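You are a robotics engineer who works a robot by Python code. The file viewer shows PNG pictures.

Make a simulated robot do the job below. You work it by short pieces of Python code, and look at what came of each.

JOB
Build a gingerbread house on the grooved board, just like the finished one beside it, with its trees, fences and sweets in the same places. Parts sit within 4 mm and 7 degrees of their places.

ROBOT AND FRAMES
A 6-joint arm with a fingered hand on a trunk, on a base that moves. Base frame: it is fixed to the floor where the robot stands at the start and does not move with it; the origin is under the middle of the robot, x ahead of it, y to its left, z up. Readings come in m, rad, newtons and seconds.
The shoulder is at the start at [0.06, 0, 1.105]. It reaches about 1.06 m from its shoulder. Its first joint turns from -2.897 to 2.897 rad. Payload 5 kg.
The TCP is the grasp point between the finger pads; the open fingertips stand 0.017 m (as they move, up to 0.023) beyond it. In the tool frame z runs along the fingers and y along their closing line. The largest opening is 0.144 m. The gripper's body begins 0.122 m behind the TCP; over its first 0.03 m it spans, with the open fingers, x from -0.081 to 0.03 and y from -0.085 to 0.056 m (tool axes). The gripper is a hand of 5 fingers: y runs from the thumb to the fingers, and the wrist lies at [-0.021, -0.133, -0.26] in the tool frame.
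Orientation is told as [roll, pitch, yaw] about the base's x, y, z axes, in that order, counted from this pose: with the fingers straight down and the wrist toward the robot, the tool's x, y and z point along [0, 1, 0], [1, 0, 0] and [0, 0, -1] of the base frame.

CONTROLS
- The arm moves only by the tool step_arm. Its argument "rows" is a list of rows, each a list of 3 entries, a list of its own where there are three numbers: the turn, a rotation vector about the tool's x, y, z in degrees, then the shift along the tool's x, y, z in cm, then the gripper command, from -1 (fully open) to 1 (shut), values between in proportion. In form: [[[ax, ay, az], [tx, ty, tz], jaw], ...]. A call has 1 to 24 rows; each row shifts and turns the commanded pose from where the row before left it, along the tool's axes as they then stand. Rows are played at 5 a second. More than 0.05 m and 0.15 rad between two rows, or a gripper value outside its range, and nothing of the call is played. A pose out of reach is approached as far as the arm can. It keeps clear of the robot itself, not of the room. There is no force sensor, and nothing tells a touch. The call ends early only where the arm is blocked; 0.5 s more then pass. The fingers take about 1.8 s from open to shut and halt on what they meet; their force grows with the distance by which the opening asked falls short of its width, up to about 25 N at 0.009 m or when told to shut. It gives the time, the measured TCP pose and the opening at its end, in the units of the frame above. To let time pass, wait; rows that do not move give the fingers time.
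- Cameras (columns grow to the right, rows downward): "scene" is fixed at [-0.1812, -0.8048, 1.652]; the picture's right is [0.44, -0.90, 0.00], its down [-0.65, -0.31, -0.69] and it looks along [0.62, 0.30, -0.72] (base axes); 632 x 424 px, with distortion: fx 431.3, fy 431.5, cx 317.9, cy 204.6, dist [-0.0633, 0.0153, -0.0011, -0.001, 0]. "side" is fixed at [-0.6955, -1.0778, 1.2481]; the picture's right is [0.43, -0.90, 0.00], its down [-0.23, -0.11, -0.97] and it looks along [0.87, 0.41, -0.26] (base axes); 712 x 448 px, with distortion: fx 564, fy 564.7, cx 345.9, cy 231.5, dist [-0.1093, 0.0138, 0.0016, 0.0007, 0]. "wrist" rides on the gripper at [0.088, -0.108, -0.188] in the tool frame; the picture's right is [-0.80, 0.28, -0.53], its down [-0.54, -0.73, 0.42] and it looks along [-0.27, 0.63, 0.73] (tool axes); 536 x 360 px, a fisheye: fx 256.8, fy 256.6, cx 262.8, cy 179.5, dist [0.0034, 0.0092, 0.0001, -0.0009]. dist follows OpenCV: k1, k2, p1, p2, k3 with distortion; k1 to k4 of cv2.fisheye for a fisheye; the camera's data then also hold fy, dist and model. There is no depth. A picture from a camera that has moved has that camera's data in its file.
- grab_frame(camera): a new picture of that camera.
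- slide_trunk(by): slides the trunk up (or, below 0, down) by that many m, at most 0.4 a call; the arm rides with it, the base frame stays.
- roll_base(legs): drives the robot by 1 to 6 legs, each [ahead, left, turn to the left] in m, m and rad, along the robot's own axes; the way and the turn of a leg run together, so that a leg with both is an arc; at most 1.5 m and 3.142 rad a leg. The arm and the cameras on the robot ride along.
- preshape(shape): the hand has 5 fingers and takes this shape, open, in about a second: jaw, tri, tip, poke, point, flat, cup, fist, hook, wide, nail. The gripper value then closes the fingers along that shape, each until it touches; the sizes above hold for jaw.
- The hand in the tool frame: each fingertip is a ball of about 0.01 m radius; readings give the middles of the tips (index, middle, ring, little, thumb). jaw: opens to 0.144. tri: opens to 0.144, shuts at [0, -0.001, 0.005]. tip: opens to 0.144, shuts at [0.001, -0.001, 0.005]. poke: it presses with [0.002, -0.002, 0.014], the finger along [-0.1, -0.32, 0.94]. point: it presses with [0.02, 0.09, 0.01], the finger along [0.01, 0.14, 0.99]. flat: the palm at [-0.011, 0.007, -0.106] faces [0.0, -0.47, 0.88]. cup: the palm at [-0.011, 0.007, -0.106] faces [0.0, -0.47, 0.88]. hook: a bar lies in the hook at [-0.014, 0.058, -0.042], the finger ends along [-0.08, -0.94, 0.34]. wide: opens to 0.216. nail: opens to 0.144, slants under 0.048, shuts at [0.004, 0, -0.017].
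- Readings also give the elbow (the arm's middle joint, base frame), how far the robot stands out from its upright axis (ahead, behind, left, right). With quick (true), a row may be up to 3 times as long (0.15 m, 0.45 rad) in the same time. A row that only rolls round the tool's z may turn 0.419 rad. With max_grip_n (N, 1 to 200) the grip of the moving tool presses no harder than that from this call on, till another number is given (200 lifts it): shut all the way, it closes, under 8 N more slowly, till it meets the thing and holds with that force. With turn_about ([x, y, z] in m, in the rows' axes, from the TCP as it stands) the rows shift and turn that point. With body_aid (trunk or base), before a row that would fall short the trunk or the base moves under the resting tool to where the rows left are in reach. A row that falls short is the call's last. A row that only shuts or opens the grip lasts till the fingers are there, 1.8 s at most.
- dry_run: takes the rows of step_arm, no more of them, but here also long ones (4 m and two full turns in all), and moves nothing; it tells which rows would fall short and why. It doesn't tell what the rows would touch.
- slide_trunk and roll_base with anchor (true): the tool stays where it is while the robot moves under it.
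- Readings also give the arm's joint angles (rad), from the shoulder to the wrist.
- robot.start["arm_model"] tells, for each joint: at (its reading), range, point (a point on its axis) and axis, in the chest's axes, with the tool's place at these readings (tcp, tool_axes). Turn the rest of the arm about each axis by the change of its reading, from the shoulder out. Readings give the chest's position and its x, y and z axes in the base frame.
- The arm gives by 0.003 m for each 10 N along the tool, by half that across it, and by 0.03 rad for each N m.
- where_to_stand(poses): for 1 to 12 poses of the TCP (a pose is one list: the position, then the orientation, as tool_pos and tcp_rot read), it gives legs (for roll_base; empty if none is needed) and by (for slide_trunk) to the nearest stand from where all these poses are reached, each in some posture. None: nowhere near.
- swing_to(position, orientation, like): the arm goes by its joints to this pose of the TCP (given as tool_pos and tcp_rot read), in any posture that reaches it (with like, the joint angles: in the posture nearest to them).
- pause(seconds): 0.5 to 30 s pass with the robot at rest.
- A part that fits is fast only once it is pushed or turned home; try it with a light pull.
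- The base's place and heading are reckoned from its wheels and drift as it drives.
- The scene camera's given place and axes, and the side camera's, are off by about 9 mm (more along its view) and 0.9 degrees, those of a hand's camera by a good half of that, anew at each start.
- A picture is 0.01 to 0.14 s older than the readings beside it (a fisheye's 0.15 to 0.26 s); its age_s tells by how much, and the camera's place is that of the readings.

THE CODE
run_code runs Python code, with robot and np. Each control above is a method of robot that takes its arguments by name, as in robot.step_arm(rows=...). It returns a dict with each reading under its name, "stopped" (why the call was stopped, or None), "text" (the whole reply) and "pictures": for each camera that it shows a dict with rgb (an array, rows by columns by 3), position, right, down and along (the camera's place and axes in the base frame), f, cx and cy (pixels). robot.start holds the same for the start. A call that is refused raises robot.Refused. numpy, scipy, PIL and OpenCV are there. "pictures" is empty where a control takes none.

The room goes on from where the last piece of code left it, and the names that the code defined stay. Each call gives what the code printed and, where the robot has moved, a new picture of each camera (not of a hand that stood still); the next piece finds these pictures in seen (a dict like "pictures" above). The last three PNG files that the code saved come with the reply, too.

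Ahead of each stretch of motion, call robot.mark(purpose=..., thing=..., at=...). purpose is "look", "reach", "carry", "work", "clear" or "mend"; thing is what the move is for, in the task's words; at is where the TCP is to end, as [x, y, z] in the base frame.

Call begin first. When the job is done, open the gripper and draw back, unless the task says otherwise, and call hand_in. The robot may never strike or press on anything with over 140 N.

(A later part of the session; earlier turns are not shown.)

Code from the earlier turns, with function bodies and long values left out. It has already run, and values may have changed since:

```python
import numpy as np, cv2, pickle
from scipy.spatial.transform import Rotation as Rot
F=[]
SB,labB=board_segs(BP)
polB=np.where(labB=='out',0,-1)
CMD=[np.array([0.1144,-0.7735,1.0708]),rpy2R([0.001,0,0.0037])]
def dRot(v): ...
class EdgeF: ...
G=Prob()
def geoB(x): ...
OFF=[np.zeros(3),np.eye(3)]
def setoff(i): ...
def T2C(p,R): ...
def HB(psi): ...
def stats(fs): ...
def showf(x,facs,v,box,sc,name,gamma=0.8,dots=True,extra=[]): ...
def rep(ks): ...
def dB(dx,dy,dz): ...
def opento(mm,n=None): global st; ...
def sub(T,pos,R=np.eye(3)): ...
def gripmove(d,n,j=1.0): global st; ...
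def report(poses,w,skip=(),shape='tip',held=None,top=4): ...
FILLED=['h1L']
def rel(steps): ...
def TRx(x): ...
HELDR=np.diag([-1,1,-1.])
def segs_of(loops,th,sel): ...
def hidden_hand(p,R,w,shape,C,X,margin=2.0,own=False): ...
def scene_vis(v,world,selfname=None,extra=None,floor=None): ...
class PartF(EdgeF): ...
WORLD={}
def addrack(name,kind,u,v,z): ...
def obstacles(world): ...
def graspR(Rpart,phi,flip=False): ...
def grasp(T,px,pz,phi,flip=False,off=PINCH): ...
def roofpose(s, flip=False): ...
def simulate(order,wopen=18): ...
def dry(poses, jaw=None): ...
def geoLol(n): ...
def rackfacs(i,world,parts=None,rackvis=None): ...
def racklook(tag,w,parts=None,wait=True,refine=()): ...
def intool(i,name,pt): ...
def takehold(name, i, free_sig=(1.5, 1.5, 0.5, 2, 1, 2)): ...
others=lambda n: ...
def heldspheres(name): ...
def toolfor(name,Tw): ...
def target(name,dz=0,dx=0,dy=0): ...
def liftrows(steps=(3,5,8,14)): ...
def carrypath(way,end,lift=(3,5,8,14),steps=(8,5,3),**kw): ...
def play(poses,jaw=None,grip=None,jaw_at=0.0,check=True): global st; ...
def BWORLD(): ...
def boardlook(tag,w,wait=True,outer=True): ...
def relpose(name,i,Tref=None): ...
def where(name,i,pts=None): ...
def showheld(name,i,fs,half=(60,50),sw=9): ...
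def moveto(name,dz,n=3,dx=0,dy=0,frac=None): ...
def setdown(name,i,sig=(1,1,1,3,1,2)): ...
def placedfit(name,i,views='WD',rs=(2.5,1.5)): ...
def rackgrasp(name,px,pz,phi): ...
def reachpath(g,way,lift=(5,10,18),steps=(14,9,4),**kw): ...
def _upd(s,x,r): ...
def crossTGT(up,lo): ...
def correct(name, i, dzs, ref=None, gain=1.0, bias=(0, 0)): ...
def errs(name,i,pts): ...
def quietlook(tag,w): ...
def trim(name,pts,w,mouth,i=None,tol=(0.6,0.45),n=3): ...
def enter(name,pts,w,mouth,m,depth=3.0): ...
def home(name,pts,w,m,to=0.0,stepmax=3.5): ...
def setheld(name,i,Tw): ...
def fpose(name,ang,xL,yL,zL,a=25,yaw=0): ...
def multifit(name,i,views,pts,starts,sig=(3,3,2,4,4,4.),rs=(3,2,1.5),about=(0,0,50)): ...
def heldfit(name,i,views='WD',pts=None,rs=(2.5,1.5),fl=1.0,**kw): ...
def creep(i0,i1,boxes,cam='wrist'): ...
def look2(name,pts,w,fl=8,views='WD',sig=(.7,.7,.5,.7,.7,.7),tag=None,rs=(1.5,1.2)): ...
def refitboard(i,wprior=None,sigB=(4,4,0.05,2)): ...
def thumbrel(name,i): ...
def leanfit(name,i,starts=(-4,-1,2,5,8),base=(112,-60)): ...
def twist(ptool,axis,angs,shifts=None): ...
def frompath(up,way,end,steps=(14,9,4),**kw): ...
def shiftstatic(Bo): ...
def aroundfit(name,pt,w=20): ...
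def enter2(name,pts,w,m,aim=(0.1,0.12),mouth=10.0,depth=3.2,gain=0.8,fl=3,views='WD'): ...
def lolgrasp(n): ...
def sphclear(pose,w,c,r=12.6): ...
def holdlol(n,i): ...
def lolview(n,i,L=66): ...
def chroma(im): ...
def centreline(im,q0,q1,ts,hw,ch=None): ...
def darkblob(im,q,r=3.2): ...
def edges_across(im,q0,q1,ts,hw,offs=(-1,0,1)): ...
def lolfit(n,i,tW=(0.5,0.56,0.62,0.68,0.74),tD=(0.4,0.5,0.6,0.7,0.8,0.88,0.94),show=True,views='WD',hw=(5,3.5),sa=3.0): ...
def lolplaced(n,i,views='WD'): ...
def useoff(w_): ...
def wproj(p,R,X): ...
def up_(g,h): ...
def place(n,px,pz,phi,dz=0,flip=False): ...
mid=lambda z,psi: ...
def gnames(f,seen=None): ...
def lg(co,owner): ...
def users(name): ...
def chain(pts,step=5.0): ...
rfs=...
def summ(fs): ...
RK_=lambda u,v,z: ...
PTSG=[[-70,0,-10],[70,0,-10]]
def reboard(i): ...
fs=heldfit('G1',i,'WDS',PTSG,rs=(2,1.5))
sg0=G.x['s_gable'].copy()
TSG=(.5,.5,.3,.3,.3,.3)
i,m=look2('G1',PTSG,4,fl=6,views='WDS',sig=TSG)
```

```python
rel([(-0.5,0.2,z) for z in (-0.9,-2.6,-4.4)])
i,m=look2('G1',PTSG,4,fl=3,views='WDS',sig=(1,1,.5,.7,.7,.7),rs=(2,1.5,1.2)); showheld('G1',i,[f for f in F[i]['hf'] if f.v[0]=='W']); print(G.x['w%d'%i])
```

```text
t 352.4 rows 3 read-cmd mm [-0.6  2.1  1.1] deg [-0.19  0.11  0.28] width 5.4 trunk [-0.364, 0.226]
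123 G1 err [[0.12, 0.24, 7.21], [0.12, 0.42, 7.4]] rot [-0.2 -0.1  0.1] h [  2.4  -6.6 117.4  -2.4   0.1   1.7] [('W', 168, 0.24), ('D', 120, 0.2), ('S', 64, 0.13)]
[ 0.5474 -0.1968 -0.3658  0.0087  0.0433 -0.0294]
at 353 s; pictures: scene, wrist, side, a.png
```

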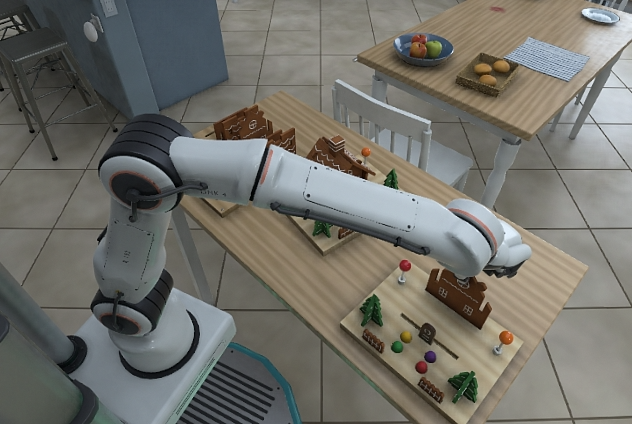

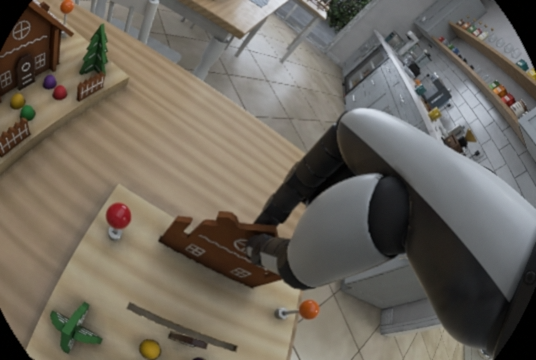

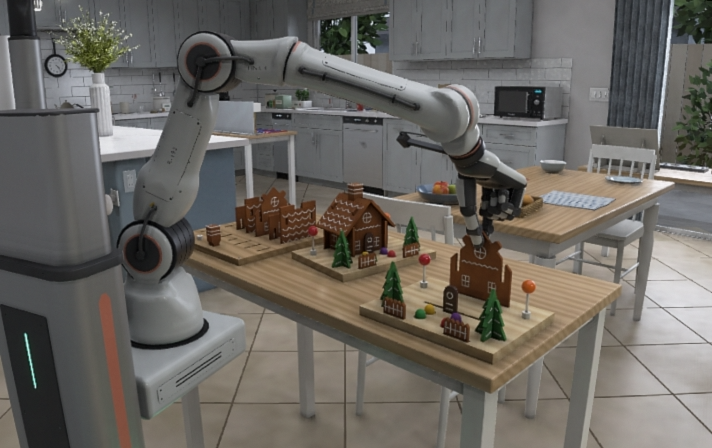

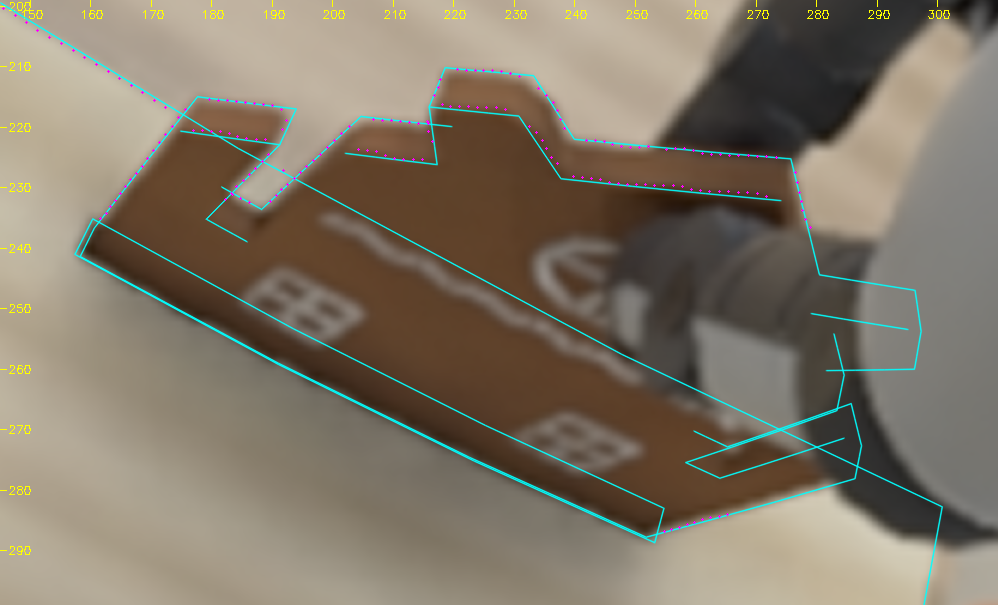

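```python
rel([(0,-0.2,z) for z in (-2.8,-5.6,-7.3)])
i,m=look2('G1',PTSG,4,fl=3,views='WDS',sig=(1,1,.5,.7,.7,.7),rs=(2,1.5,1.2))
if m[2]<1.8:
    setdown('G1',i)
    robot.mark(purpose='clear',thing='back gable',at=list(CMD[0]))
    opento(23)
    i=quietlook('G1rel',23); fs=placedfit('G1',i,'WDS'); showheld('G1',i,fs); print(G.x['w%d'%i])
```

```text
t 353.7 rows 3 read-cmd mm [1.2 1.9 1.2] deg [-0.28  0.02  0.28] width 5.4 trunk [-0.364, 0.226]
124 G1 err [[-0.68, 0.34, 0.46], [-0.68, -0.24, 0.54]] rot [-0.4 -0.  -0.2] h [  2.8  -7.2 117.4  -2.7   0.2   1.4] [('W', 171, 0.22), ('D', 116, 0.18), ('S', 60, 0.12)]
t 355.7 width 24.8 None
b_G1 [-0.24 79.87  0.36 -0.1   0.05 -0.3 ] [0.18 0.31 0.28 0.18 0.14 0.18]
[(('W', 125), 'G1', 160, 0.3), (('D', 125), 'G1', 115, 0.25), (('S', 125), 'G1', 60, 0.13)]
G1 origin vs target [-0.24 -0.13  0.36] rot deg [-0.1   0.05 -0.3 ]
[ 0.2431 -0.9783 -0.7481 -0.0367 -0.0023  0.0076]
at 356 s; pictures: scene, wrist, side, a.png, b.png, c.png
```

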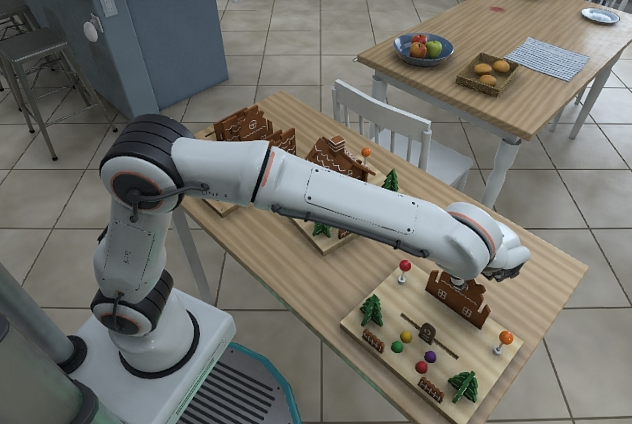

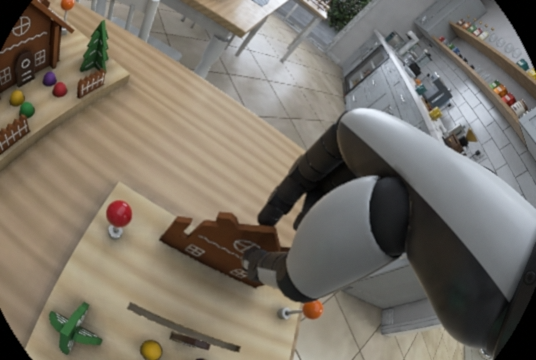

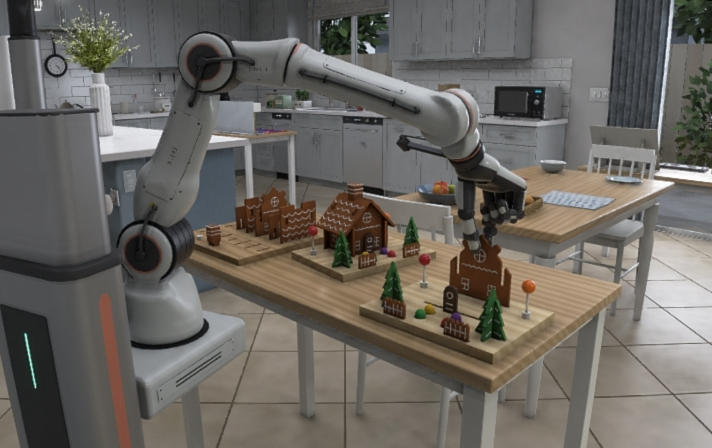

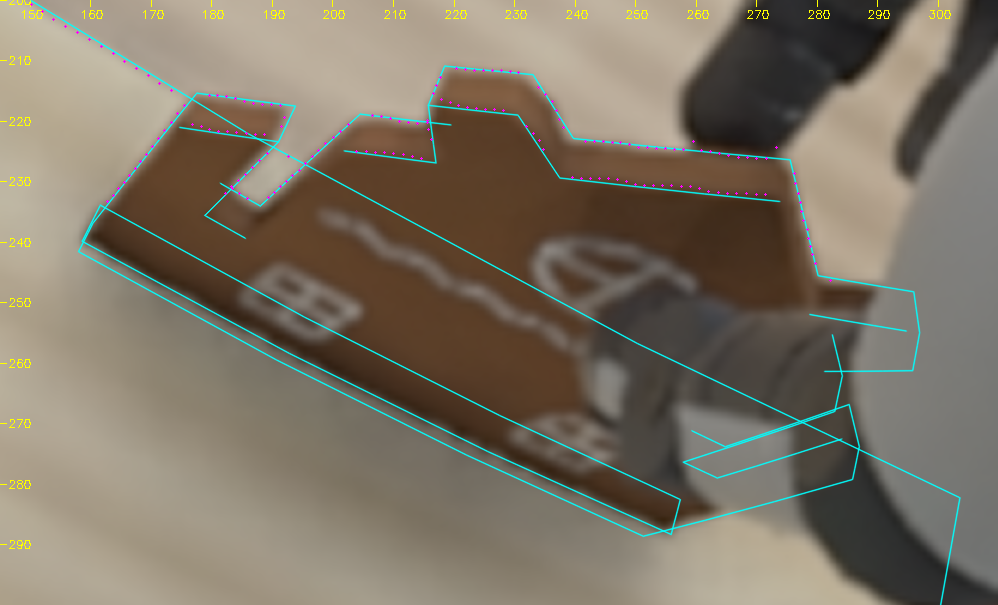

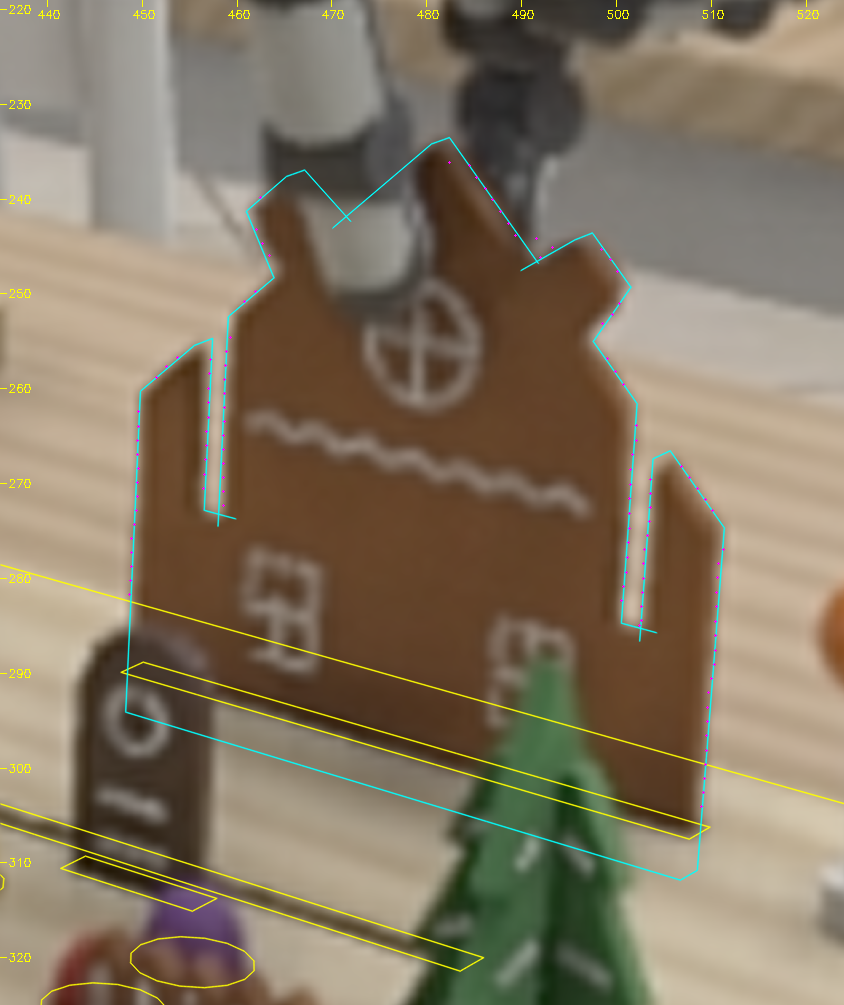

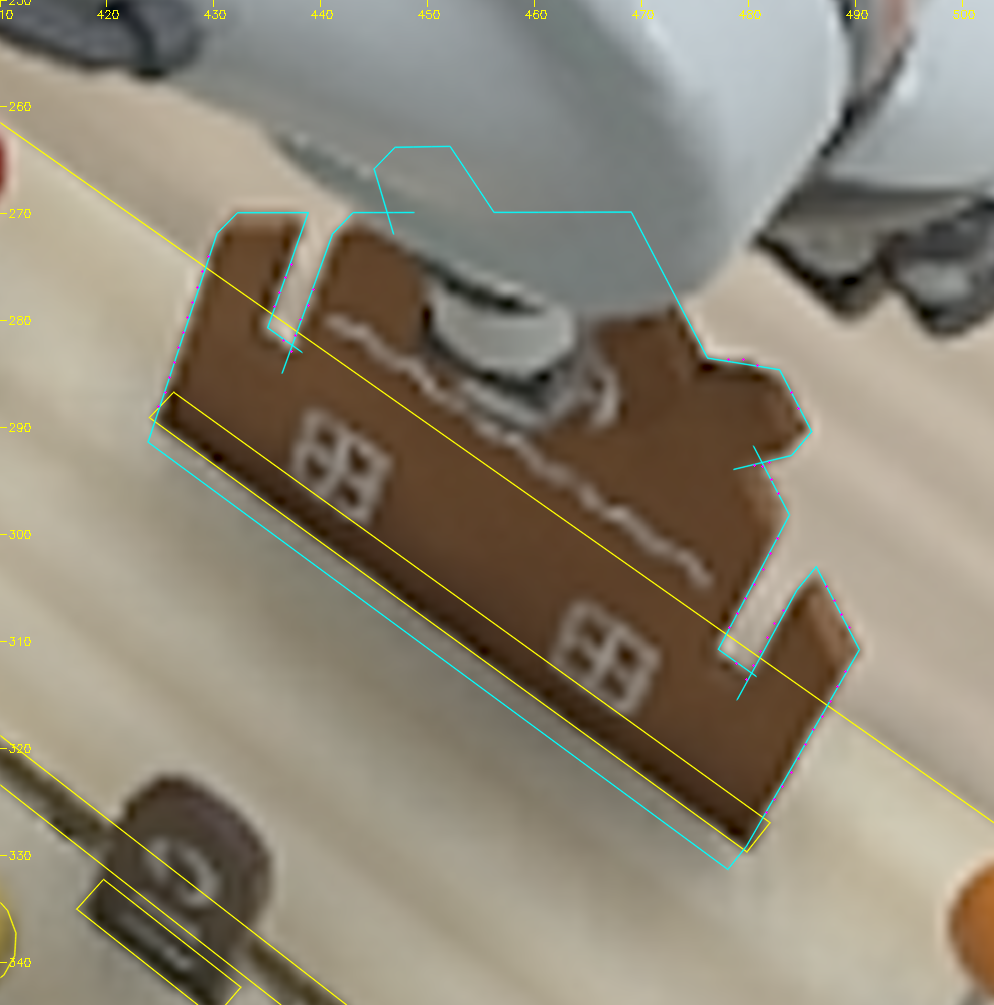

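```python
OBS=obstacles(WORLD); OFF[0]=np.array([0.0,1.2,-1.5])*1e-3; OFF[1]=np.eye(3)
PINCH=np.array([1.0,-1.4,5.0])
g=rackgrasp('G2',0,113,0)
up=[(CMD[0]+dB(0,0,5),CMD[1]),(CMD[0]+dB(0,0,19),CMD[1]),(CMD[0]+dB(0,0,42),CMD[1])]
way=[(CMD[0]+[0.012,0.03,0.075],HB(3)),(np.array([0.47,-0.63,1.045]),HB(25)),(np.array([0.56,-0.40,1.06]),HB(58)),(g[0]+[-0.008,-0.025,0.085],HB(86))]
ps=frompath(up,way,T2C(*g),steps=(20,15,9,4)); report(ps,22,top=6)
if dry(ps):
    robot.mark(purpose='reach',thing='front gable',at=list(g[0]))
    play(ps)
    i,e=aroundfit('G2',[0,0,113],23)
```

```text
25 rows err 0.0 smin 0.098 step 0.09 q [ 0.02  0.39  0.    1.44  0.27  1.39 -1.87] [(7.0, 'G2', 'thumb', 67), (7.7, 'G1', 'thumb', 0), (25.1, 'R1', 'index', 74), (44.1, 'W2', 'thumb', 74), (56.8, 'mchim', 'index', 37), (68.7, 'R2', 'thumb', 74)]
every row is in reach
t 362.4 rows 25 read-cmd mm [-0.9 -0.3 -1.7] deg [-0.14  0.11 -0.01] width 25.3 trunk [-0.364, 0.226]
w126 [-0.11 -1.21 -1.07 -0.21  0.36 -0.1 ] [0.15 0.08 0.15 0.06 0.07 0.04]
true-cmd [-1.1  -0.79 -1.76] [-0.38  0.51 -0.12]
r_G2 [229.77 142.54  -0.32  -0.3    0.48  -0.45] [0.34 0.87 0.47 0.39 0.25 0.49]
[(('W', 126), 'G2', 98, 0.31)]
off [-1.36  2.3  -0.28]
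at 363 s; pictures: scene, wrist, side, a.png
```

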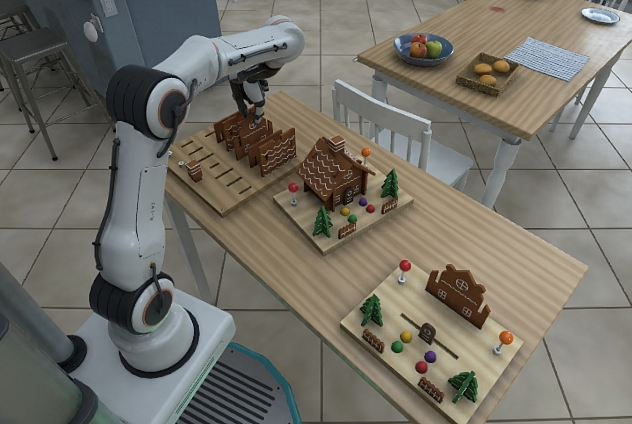

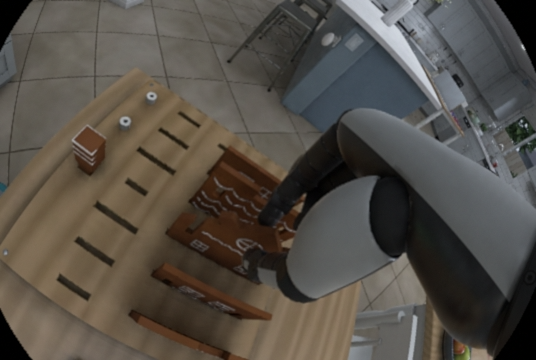

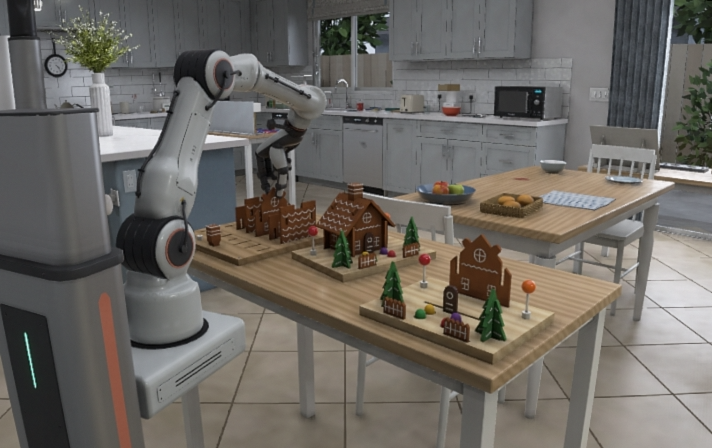

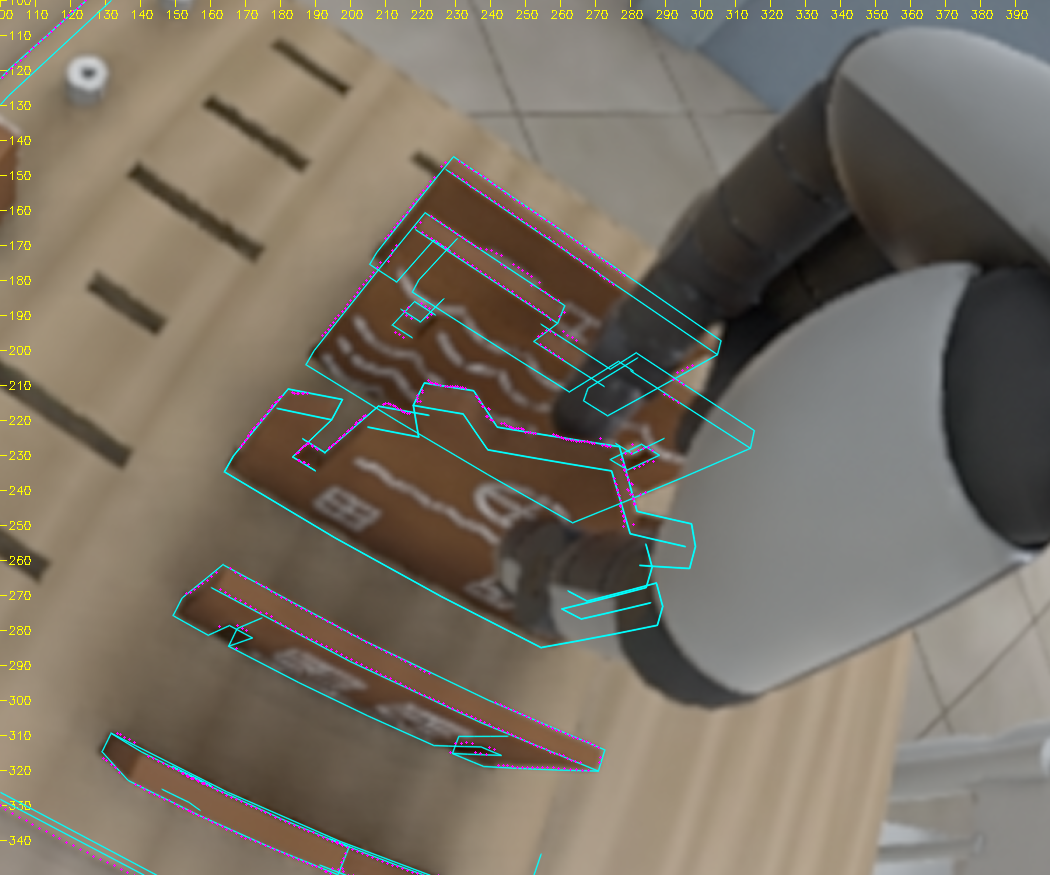

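```python
d=CMD[1]@np.array([-1.3,0.4,0])*1e-3
gripmove(d,16)
i=racklook('gripG2',4,others('G2')); fs=takehold('G2',i); showf(G.x,fs,('W',i),(150,195,310,300),6.5,'a.png',gamma=0.6)
def absrot(name):
    kind,state=WORLD[name]; return np.degrees(Rot.from_matrix(HELDR.T@state[2]@dRot(G.x[state[1]][3:])).as_rotvec())
def presume(name,i,rx,rz,about):
    # expected settling in the pinch once the part hangs free
    a=absrot(name); T0=relpose(name,i)[0]; Rr=Rot.from_rotvec(np.radians([rx-a[0],0,rz-a[2]])).as_matrix(); ab=np.array(about,float)
    setheld(name,i,sub(T0,ab-Rr@ab,Rr)); print('presumed',np.round(absrot(name),2),np.round(G.x[WORLD[name][1][1]],1))
presume('G2',i,-3.2,2.0,(0,0,113))
OBS=obstacles(WORLD); useoff('B')
e=T2C(*toolfor('G2',target('G2',26,0,16)))
way=[(CMD[0]+[0,0,0.125],CMD[1]),(RK_(190,60,113+180),HB(80)),(np.array([0.51,-0.40,1.14]),HB(52)),(np.array([0.40,-0.68,1.13]),HB(16)),(e[0]+[0.002,0.012,0.115],HB(1)@(HB(0).T@e[1]))]
ps=carrypath(way,e,lift=(3,5,8,14),v=0.042); report(ps,4,held=heldspheres('G2'),top=9); dry(ps); print(e[0])
```

```text
t 365.0 width 1.9 None tips [[3.0, 8.3, 6.1], [-12.1, -4.4, -75.5], [1.4, -13.8, 4.1]] read-cmd [-1.2 -0.5 -0.5]
w127 [ 1.09 -0.63 -0.82 -0.2   0.33 -0.1 ] [0.19 0.09 0.17 0.07 0.07 0.05]
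true-cmd [-0.14 -0.55 -1.57] [-0.4   0.5  -0.13]
r_G2 [229.88 141.69  -0.49  -0.97   0.15   0.45] [0.35 0.61 0.48 0.39 0.26 0.36]
[(('W', 127), 'G2', 78, 0.44)]
h_G2 [  1.9485  -0.4149 118.1012] [-0.43 -0.19  0.57]
presumed [-3.2 -0.2  2. ] [  1.8  -5.9 117.9  -2.8   0.    1.4]
31 rows err 0.0 smin 0.089 step 0.1 q [ 1.37  0.17  0.    1.69  0.39  1.16 -1.63] [(-11.2, 'rack', 'held', 0), (6.5, 'table', 'held', 0), (13.1, 'board', 'held', 92), (20.8, 'door', 'held', 80), (32.3, 'R1', 'index', 0), (38.7, 'gPur', 'held', 92), (38.8, 'gYel', 'held', 92), (39.8, 'W2', 'held', 16), (41.6, 'mchim', 'held', 37)]
every row is in reach
[ 0.3173 -0.8327  0.9657]
at 365 s; pictures: scene, wrist, side, a.png
```

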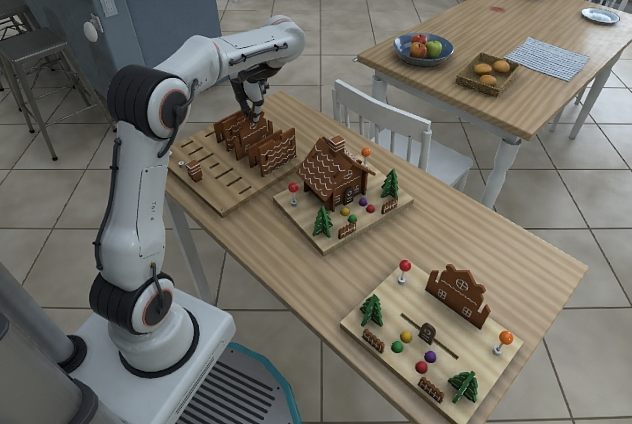

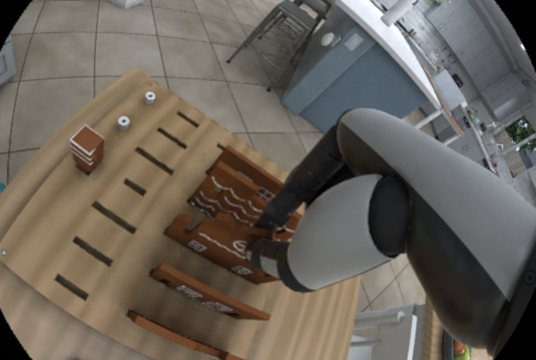

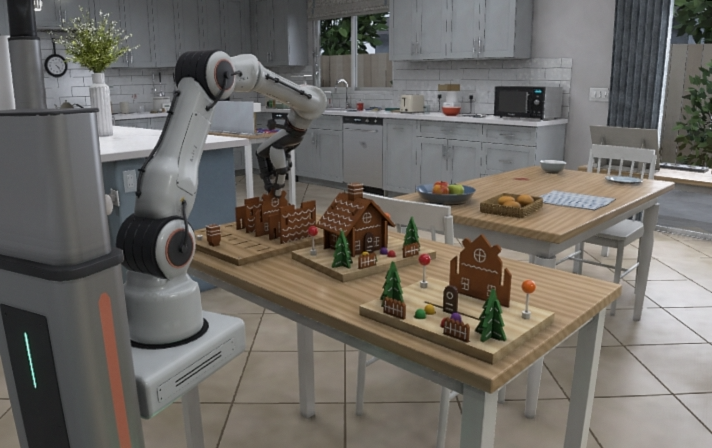

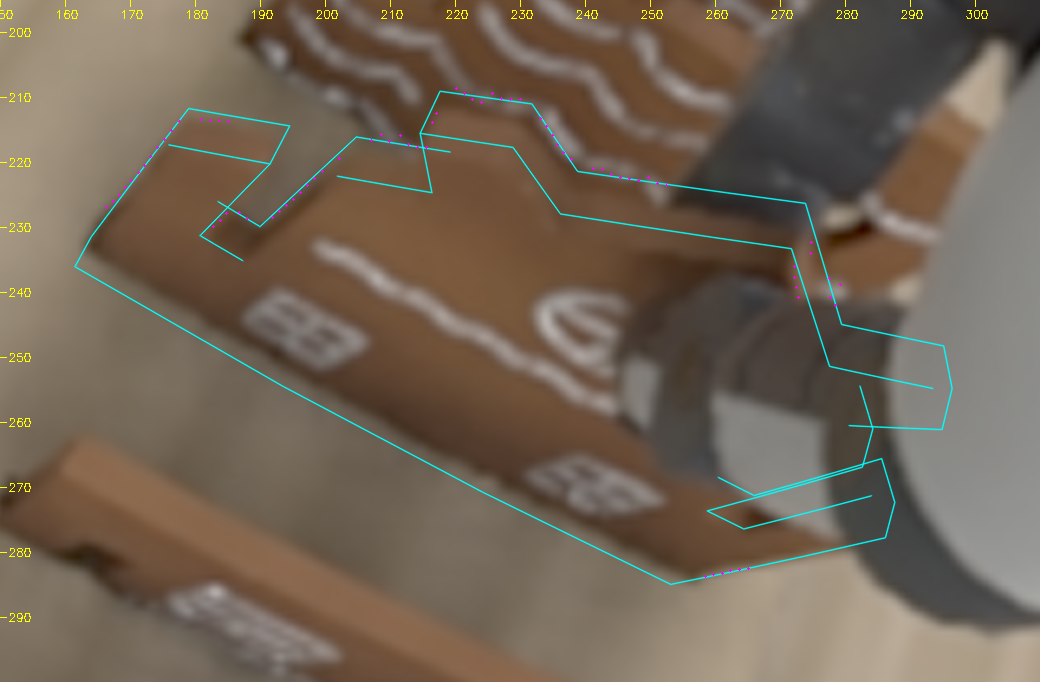

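```python
robot.mark(purpose='carry',thing='front gable',at=list(toolfor('G2',target('G2',0))[0]))
play(ps)
i=boardlook('G2over',4)
fs=multifit('G2',i,'WDS',PTSG,[(0,dy,0,rx,ry,0) for rx in (-2,0,2) for ry in (-1.5,1.5) for dy in (-3,0)],about=(0,0,113),sig=(2,2,1.5,2,2,2)); showheld('G2',i,fs)
```

```text
t 373.1 rows 31 read-cmd mm [-1.4  0.9 -0.2] deg [-0.07 -0.29  0.18] width 3.0 trunk [-0.364, 0.226]
w128 [ 2.04  0.07  0.47 -0.01  0.11 -0.02] [0.29 0.36 0.23 0.11 0.11 0.05]
[(('W', 128), 'board', 262, 0.18)]
true-cmd [ 1.14  0.39 -0.14] [-0.06 -0.16  0.27]
390.2 [ -0.2  -9.9 117.6  -3.6  -0.5   3.3] (0, 0, 0, -2, -1.5, 0)
389.6 [ -0.2  -9.9 117.6  -3.6  -0.4   3.3] (0, 0, 0, -2, 1.5, 0)
388.5 [ -0.2  -9.9 117.6  -3.6  -0.4   3.3] (0, -3, 0, -2, 1.5, 0)
388.5 [ -0.2  -9.8 117.6  -3.6  -0.5   3.3] (0, 0, 0, 0, -1.5, 0)
h_G2 [ -0.2   -9.85 117.61  -3.59  -0.47   3.35] [0.14 0.11 0.22 0.07 0.12 0.1 ]
[(('W', 128), 'G2', 236, 0.31), (('D', 128), 'G2', 131, 0.25), (('S', 128), 'G2', 78, 0.24)]
G2 origin vs target [ 3.11 13.48 26.64] rot deg [-0.65 -0.51  2.18]
  pts-target [[3.25, 10.7, 26.03], [3.14, 16.03, 27.25]]
at 374 s; pictures: scene, wrist, side, a.png, b.png, c.png
```

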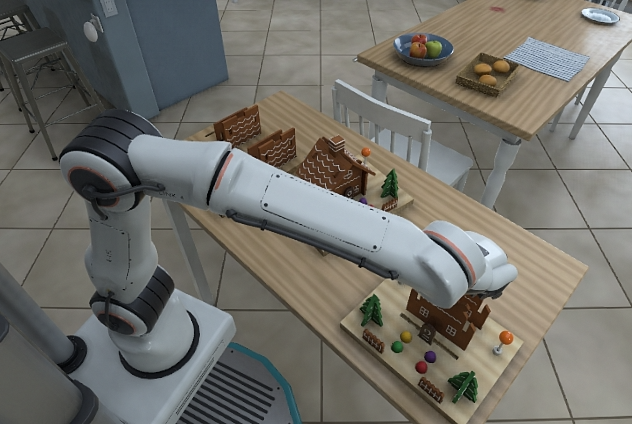

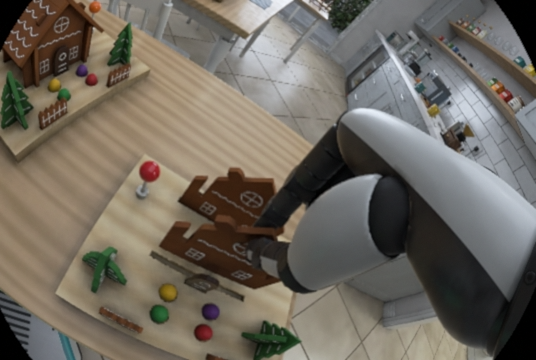

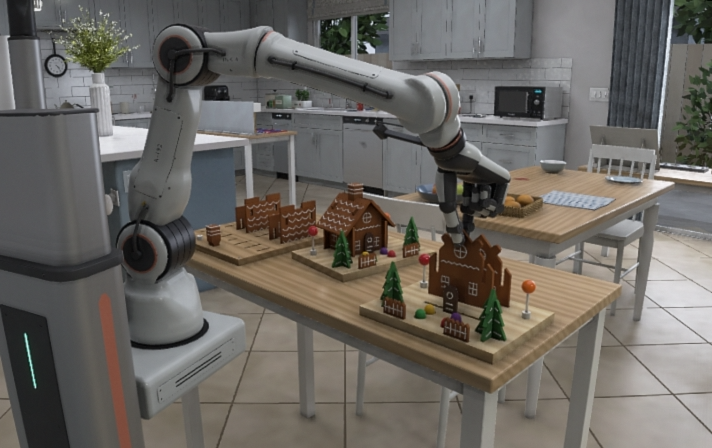

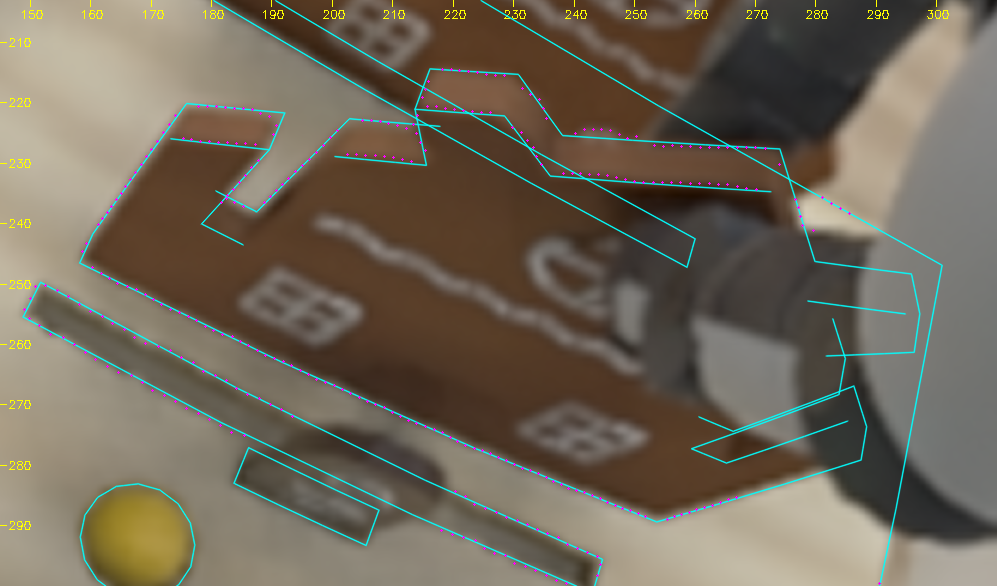

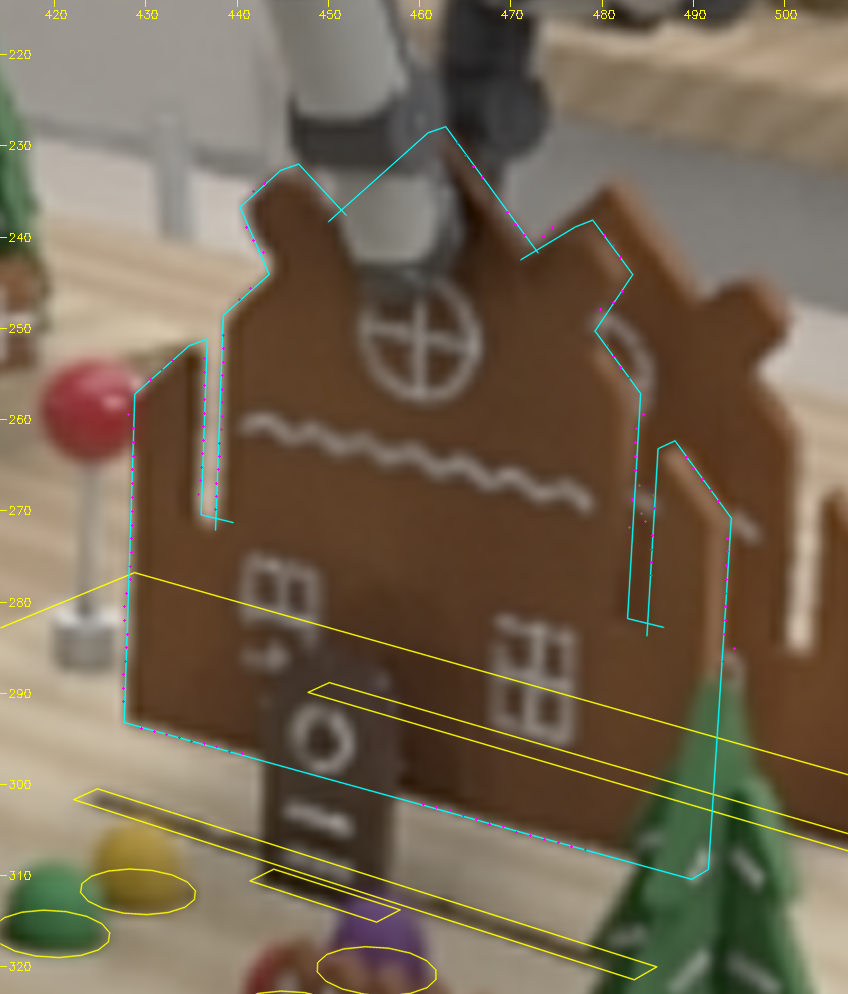

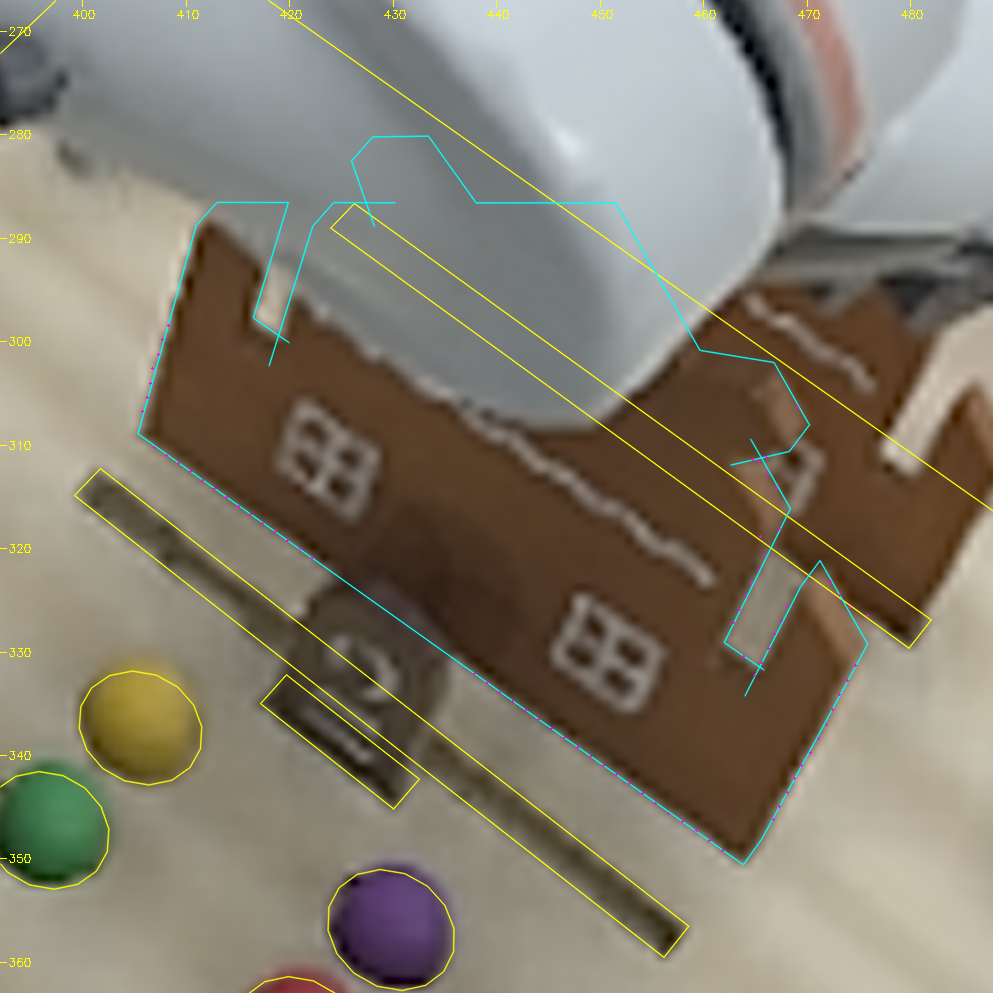

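```python
E0=errs('G2',i,PTSG); w0=G.x['w%d'%i].copy()
FILLED.append('gf'); reboard(i); print('bias without groove',np.round(errs('G2',i,PTSG)-E0,2).tolist())
G.x['w%d'%i]=w0; setoff(i)
moveto('G2',13.2,4,dy=0.4)
i,m=look2('G2',PTSG,4,fl=6,views='WDS',sig=(.7,.7,.4,.5,.5,.5),rs=(2,1.5,1.2)); showheld('G2',i,[f for f in F[i]['hf'] if f.v[0]!='D'])
```

```text
w128 [ 1.8   0.27  0.31 -0.06  0.05 -0.05] [0.34 0.39 0.27 0.12 0.11 0.06]
[(('W', 128), 'board', 183, 0.09)]
true-cmd [ 0.9   0.59 -0.3 ] [-0.11 -0.22  0.24]
bias without groove [[-0.05, -0.09, -0.2], [-0.04, -0.18, -0.13]]
true-cmd [ 1.14  0.39 -0.14] [-0.06 -0.16  0.27]
t 374.7 rows 4 read-cmd mm [ 0.1  1.5 -0.9] deg [-0.13 -0.03 -0.08] width 3.0 trunk [-0.364, 0.226]
129 G2 err [[-0.16, 0.21, 11.44], [-0.17, -0.58, 12.03]] rot [-0.2 -0.2 -0.3] h [ -0.4  -9.8 117.7  -3.6  -0.6   3.4] [('W', 167, 0.34), ('D', 98, 0.33), ('S', 33, 0.1)]
at 375 s; pictures: scene, wrist, side, a.png, c.png
```

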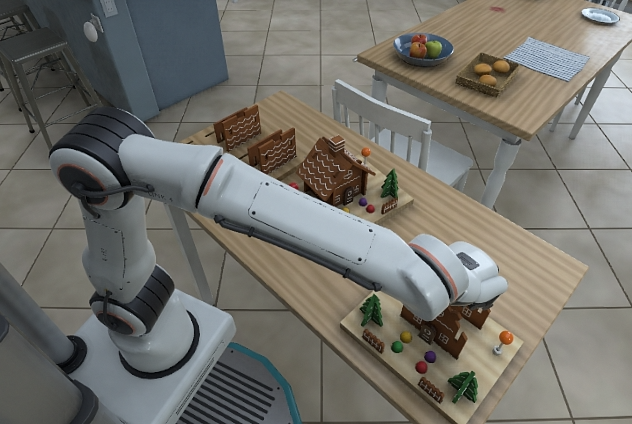

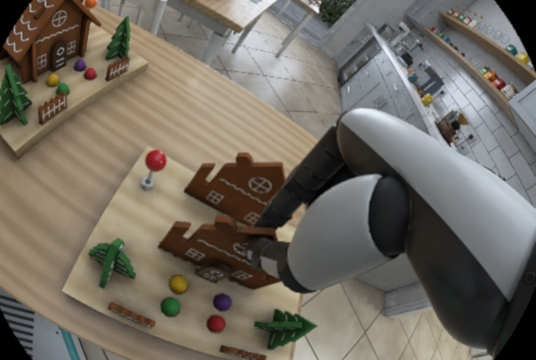

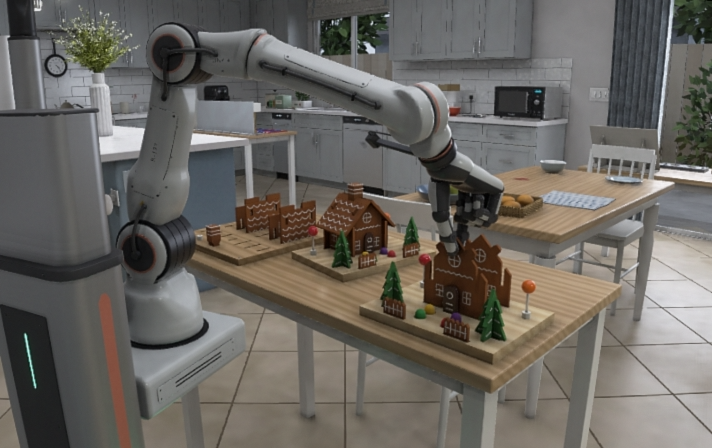

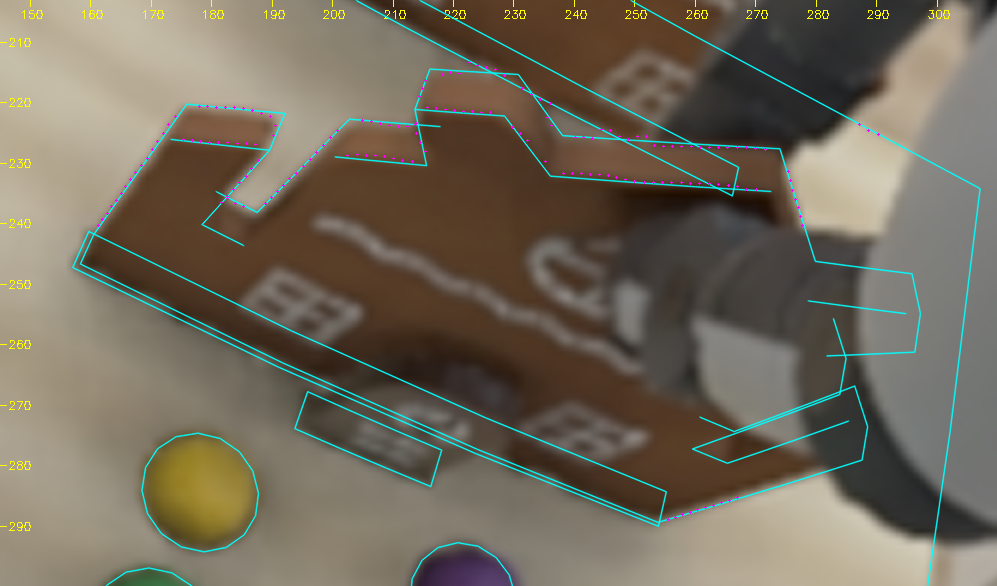

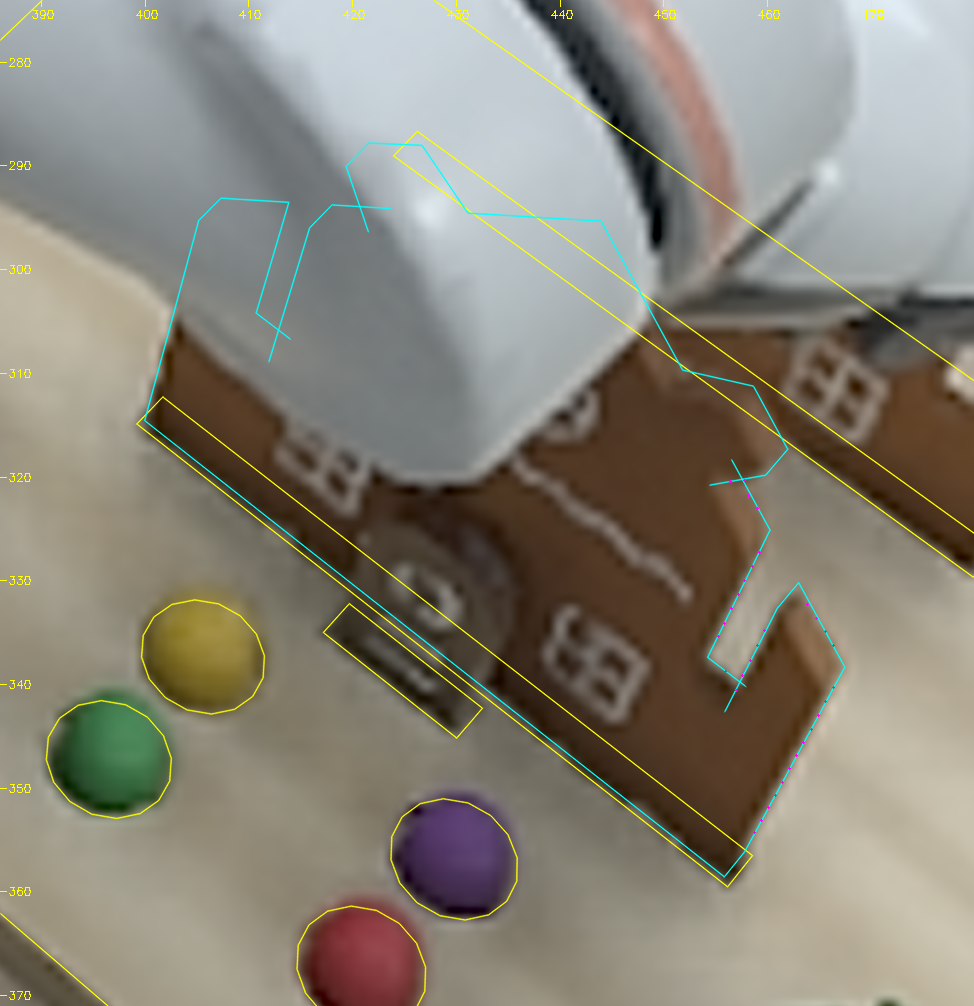

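```python
rel([(0.1,0.2,z) for z in (-1.2,-3.0,-4.9)])
i,m=look2('G2',PTSG,4,fl=3,views='WDS',sig=(1,1,.5,.7,.7,.7),rs=(2,1.5,1.2)); showheld('G2',i,[f for f in F[i]['hf'] if f.v[0]=='W']); print(G.x['w%d'%i])
```

```text
t 376.1 rows 3 read-cmd mm [ 0.6  2.2 -1.2] deg [-0.13 -0.03  0.03] width 2.4 trunk [-0.364, 0.226]
130 G2 err [[-0.48, 0.68, 7.3], [-0.48, -0.04, 7.92]] rot [ 0.2 -0.3 -0.3] h [ -0.3  -9.1 117.8  -3.2  -0.5   3.4] [('W', 165, 0.33), ('D', 94, 0.31), ('S', 33, 0.15)]
[ 0.3762 -0.7257  0.6128 -0.057   0.0501 -0.049 ]
at 377 s; pictures: scene, wrist, side, a.png
```

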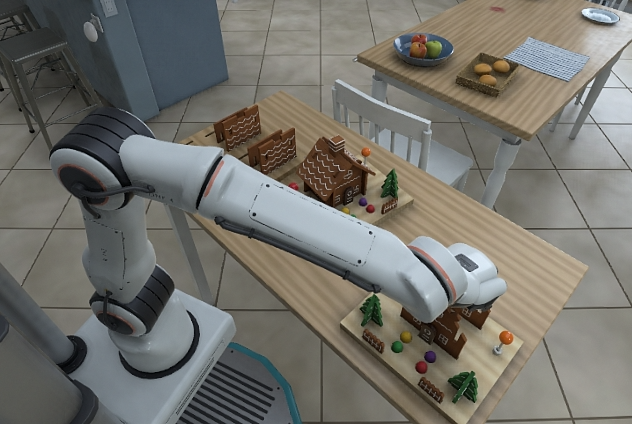

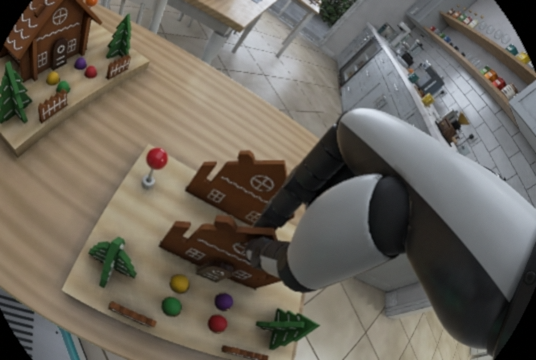

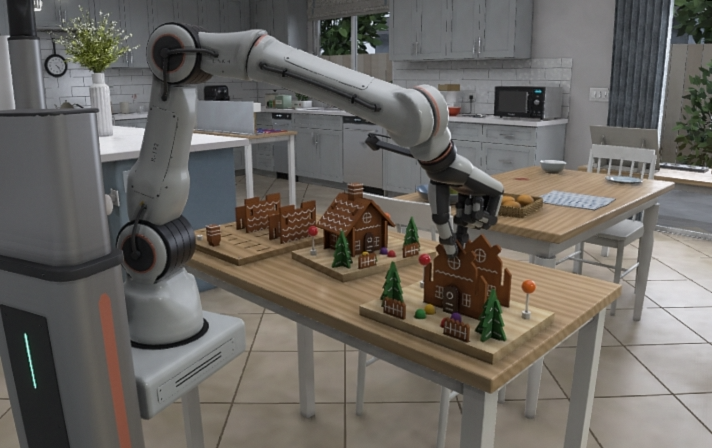

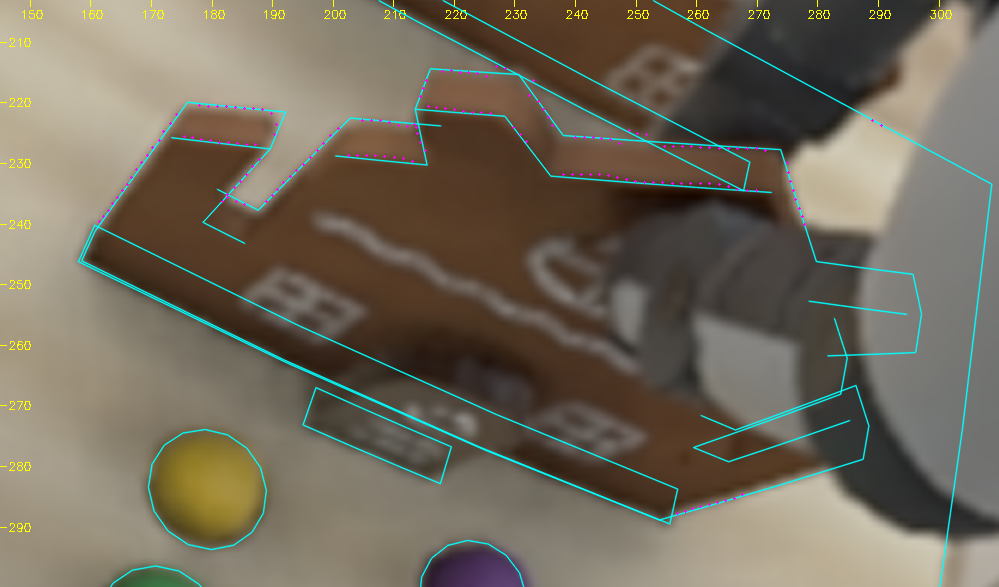

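```python
rel([(0.25,-0.25,z) for z in (-2.9,-5.8,-7.6)])
i,m=look2('G2',PTSG,4,fl=3,views='WDS',sig=(1,1,.5,.7,.7,.7),rs=(2,1.5,1.2))
if m[2]<1.8:
    setdown('G2',i)
    robot.mark(purpose='clear',thing='front gable',at=list(CMD[0]))
    opento(23)
    i=quietlook('G2rel',23); fs=placedfit('G2',i,'WDS'); G.pr['b_G1']=(G.x['b_G1'].copy(),np.array([.3,.4,.3,.5,.2,.3])); f1=placedfit('G1',i,'WDS'); showheld('G2',i,fs+f1); print(G.x['w%d'%i])
```

```text
t 377.4 rows 3 read-cmd mm [-0.8  2.1 -0.1] deg [-0.13 -0.03  0.03] width 2.3 trunk [-0.364, 0.226]
131 G2 err [[-0.75, 0.48, 0.16], [-0.75, -0.2, 0.05]] rot [ 0.5  0.  -0.3] h [  0.3  -8.5 117.9  -3.   -0.3   3.4] [('W', 160, 0.23), ('D', 91, 0.34), ('S', 32, 0.21)]
t 379.4 width 25.0 None
b_G2 [-0.61 -9.83  0.07 -0.08 -0.05 -0.28] [0.2  0.38 0.35 0.2  0.16 0.21]
[(('W', 132), 'G2', 161, 0.3), (('D', 132), 'G2', 89, 0.33), (('S', 132), 'G2', 32, 0.17)]
G2 origin vs target [-0.61  0.17  0.07] rot deg [-0.08 -0.05 -0.28]
b_G1 [-0.36 79.95  0.24 -0.19 -0.06 -0.1 ] [0.14 0.27 0.21 0.19 0.1  0.17]
[(('W', 132), 'G1', 159, 0.19), (('D', 132), 'G1', 72, 0.59), (('S', 132), 'G1', 7, 0.22)]
G1 origin vs target [-0.36 -0.05  0.24] rot deg [-0.19 -0.06 -0.1 ]
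[ 0.9833 -0.0902 -0.6497 -0.0044  0.0193 -0.0086]
at 380 s; pictures: scene, wrist, side, a.png, b.png, c.png
```

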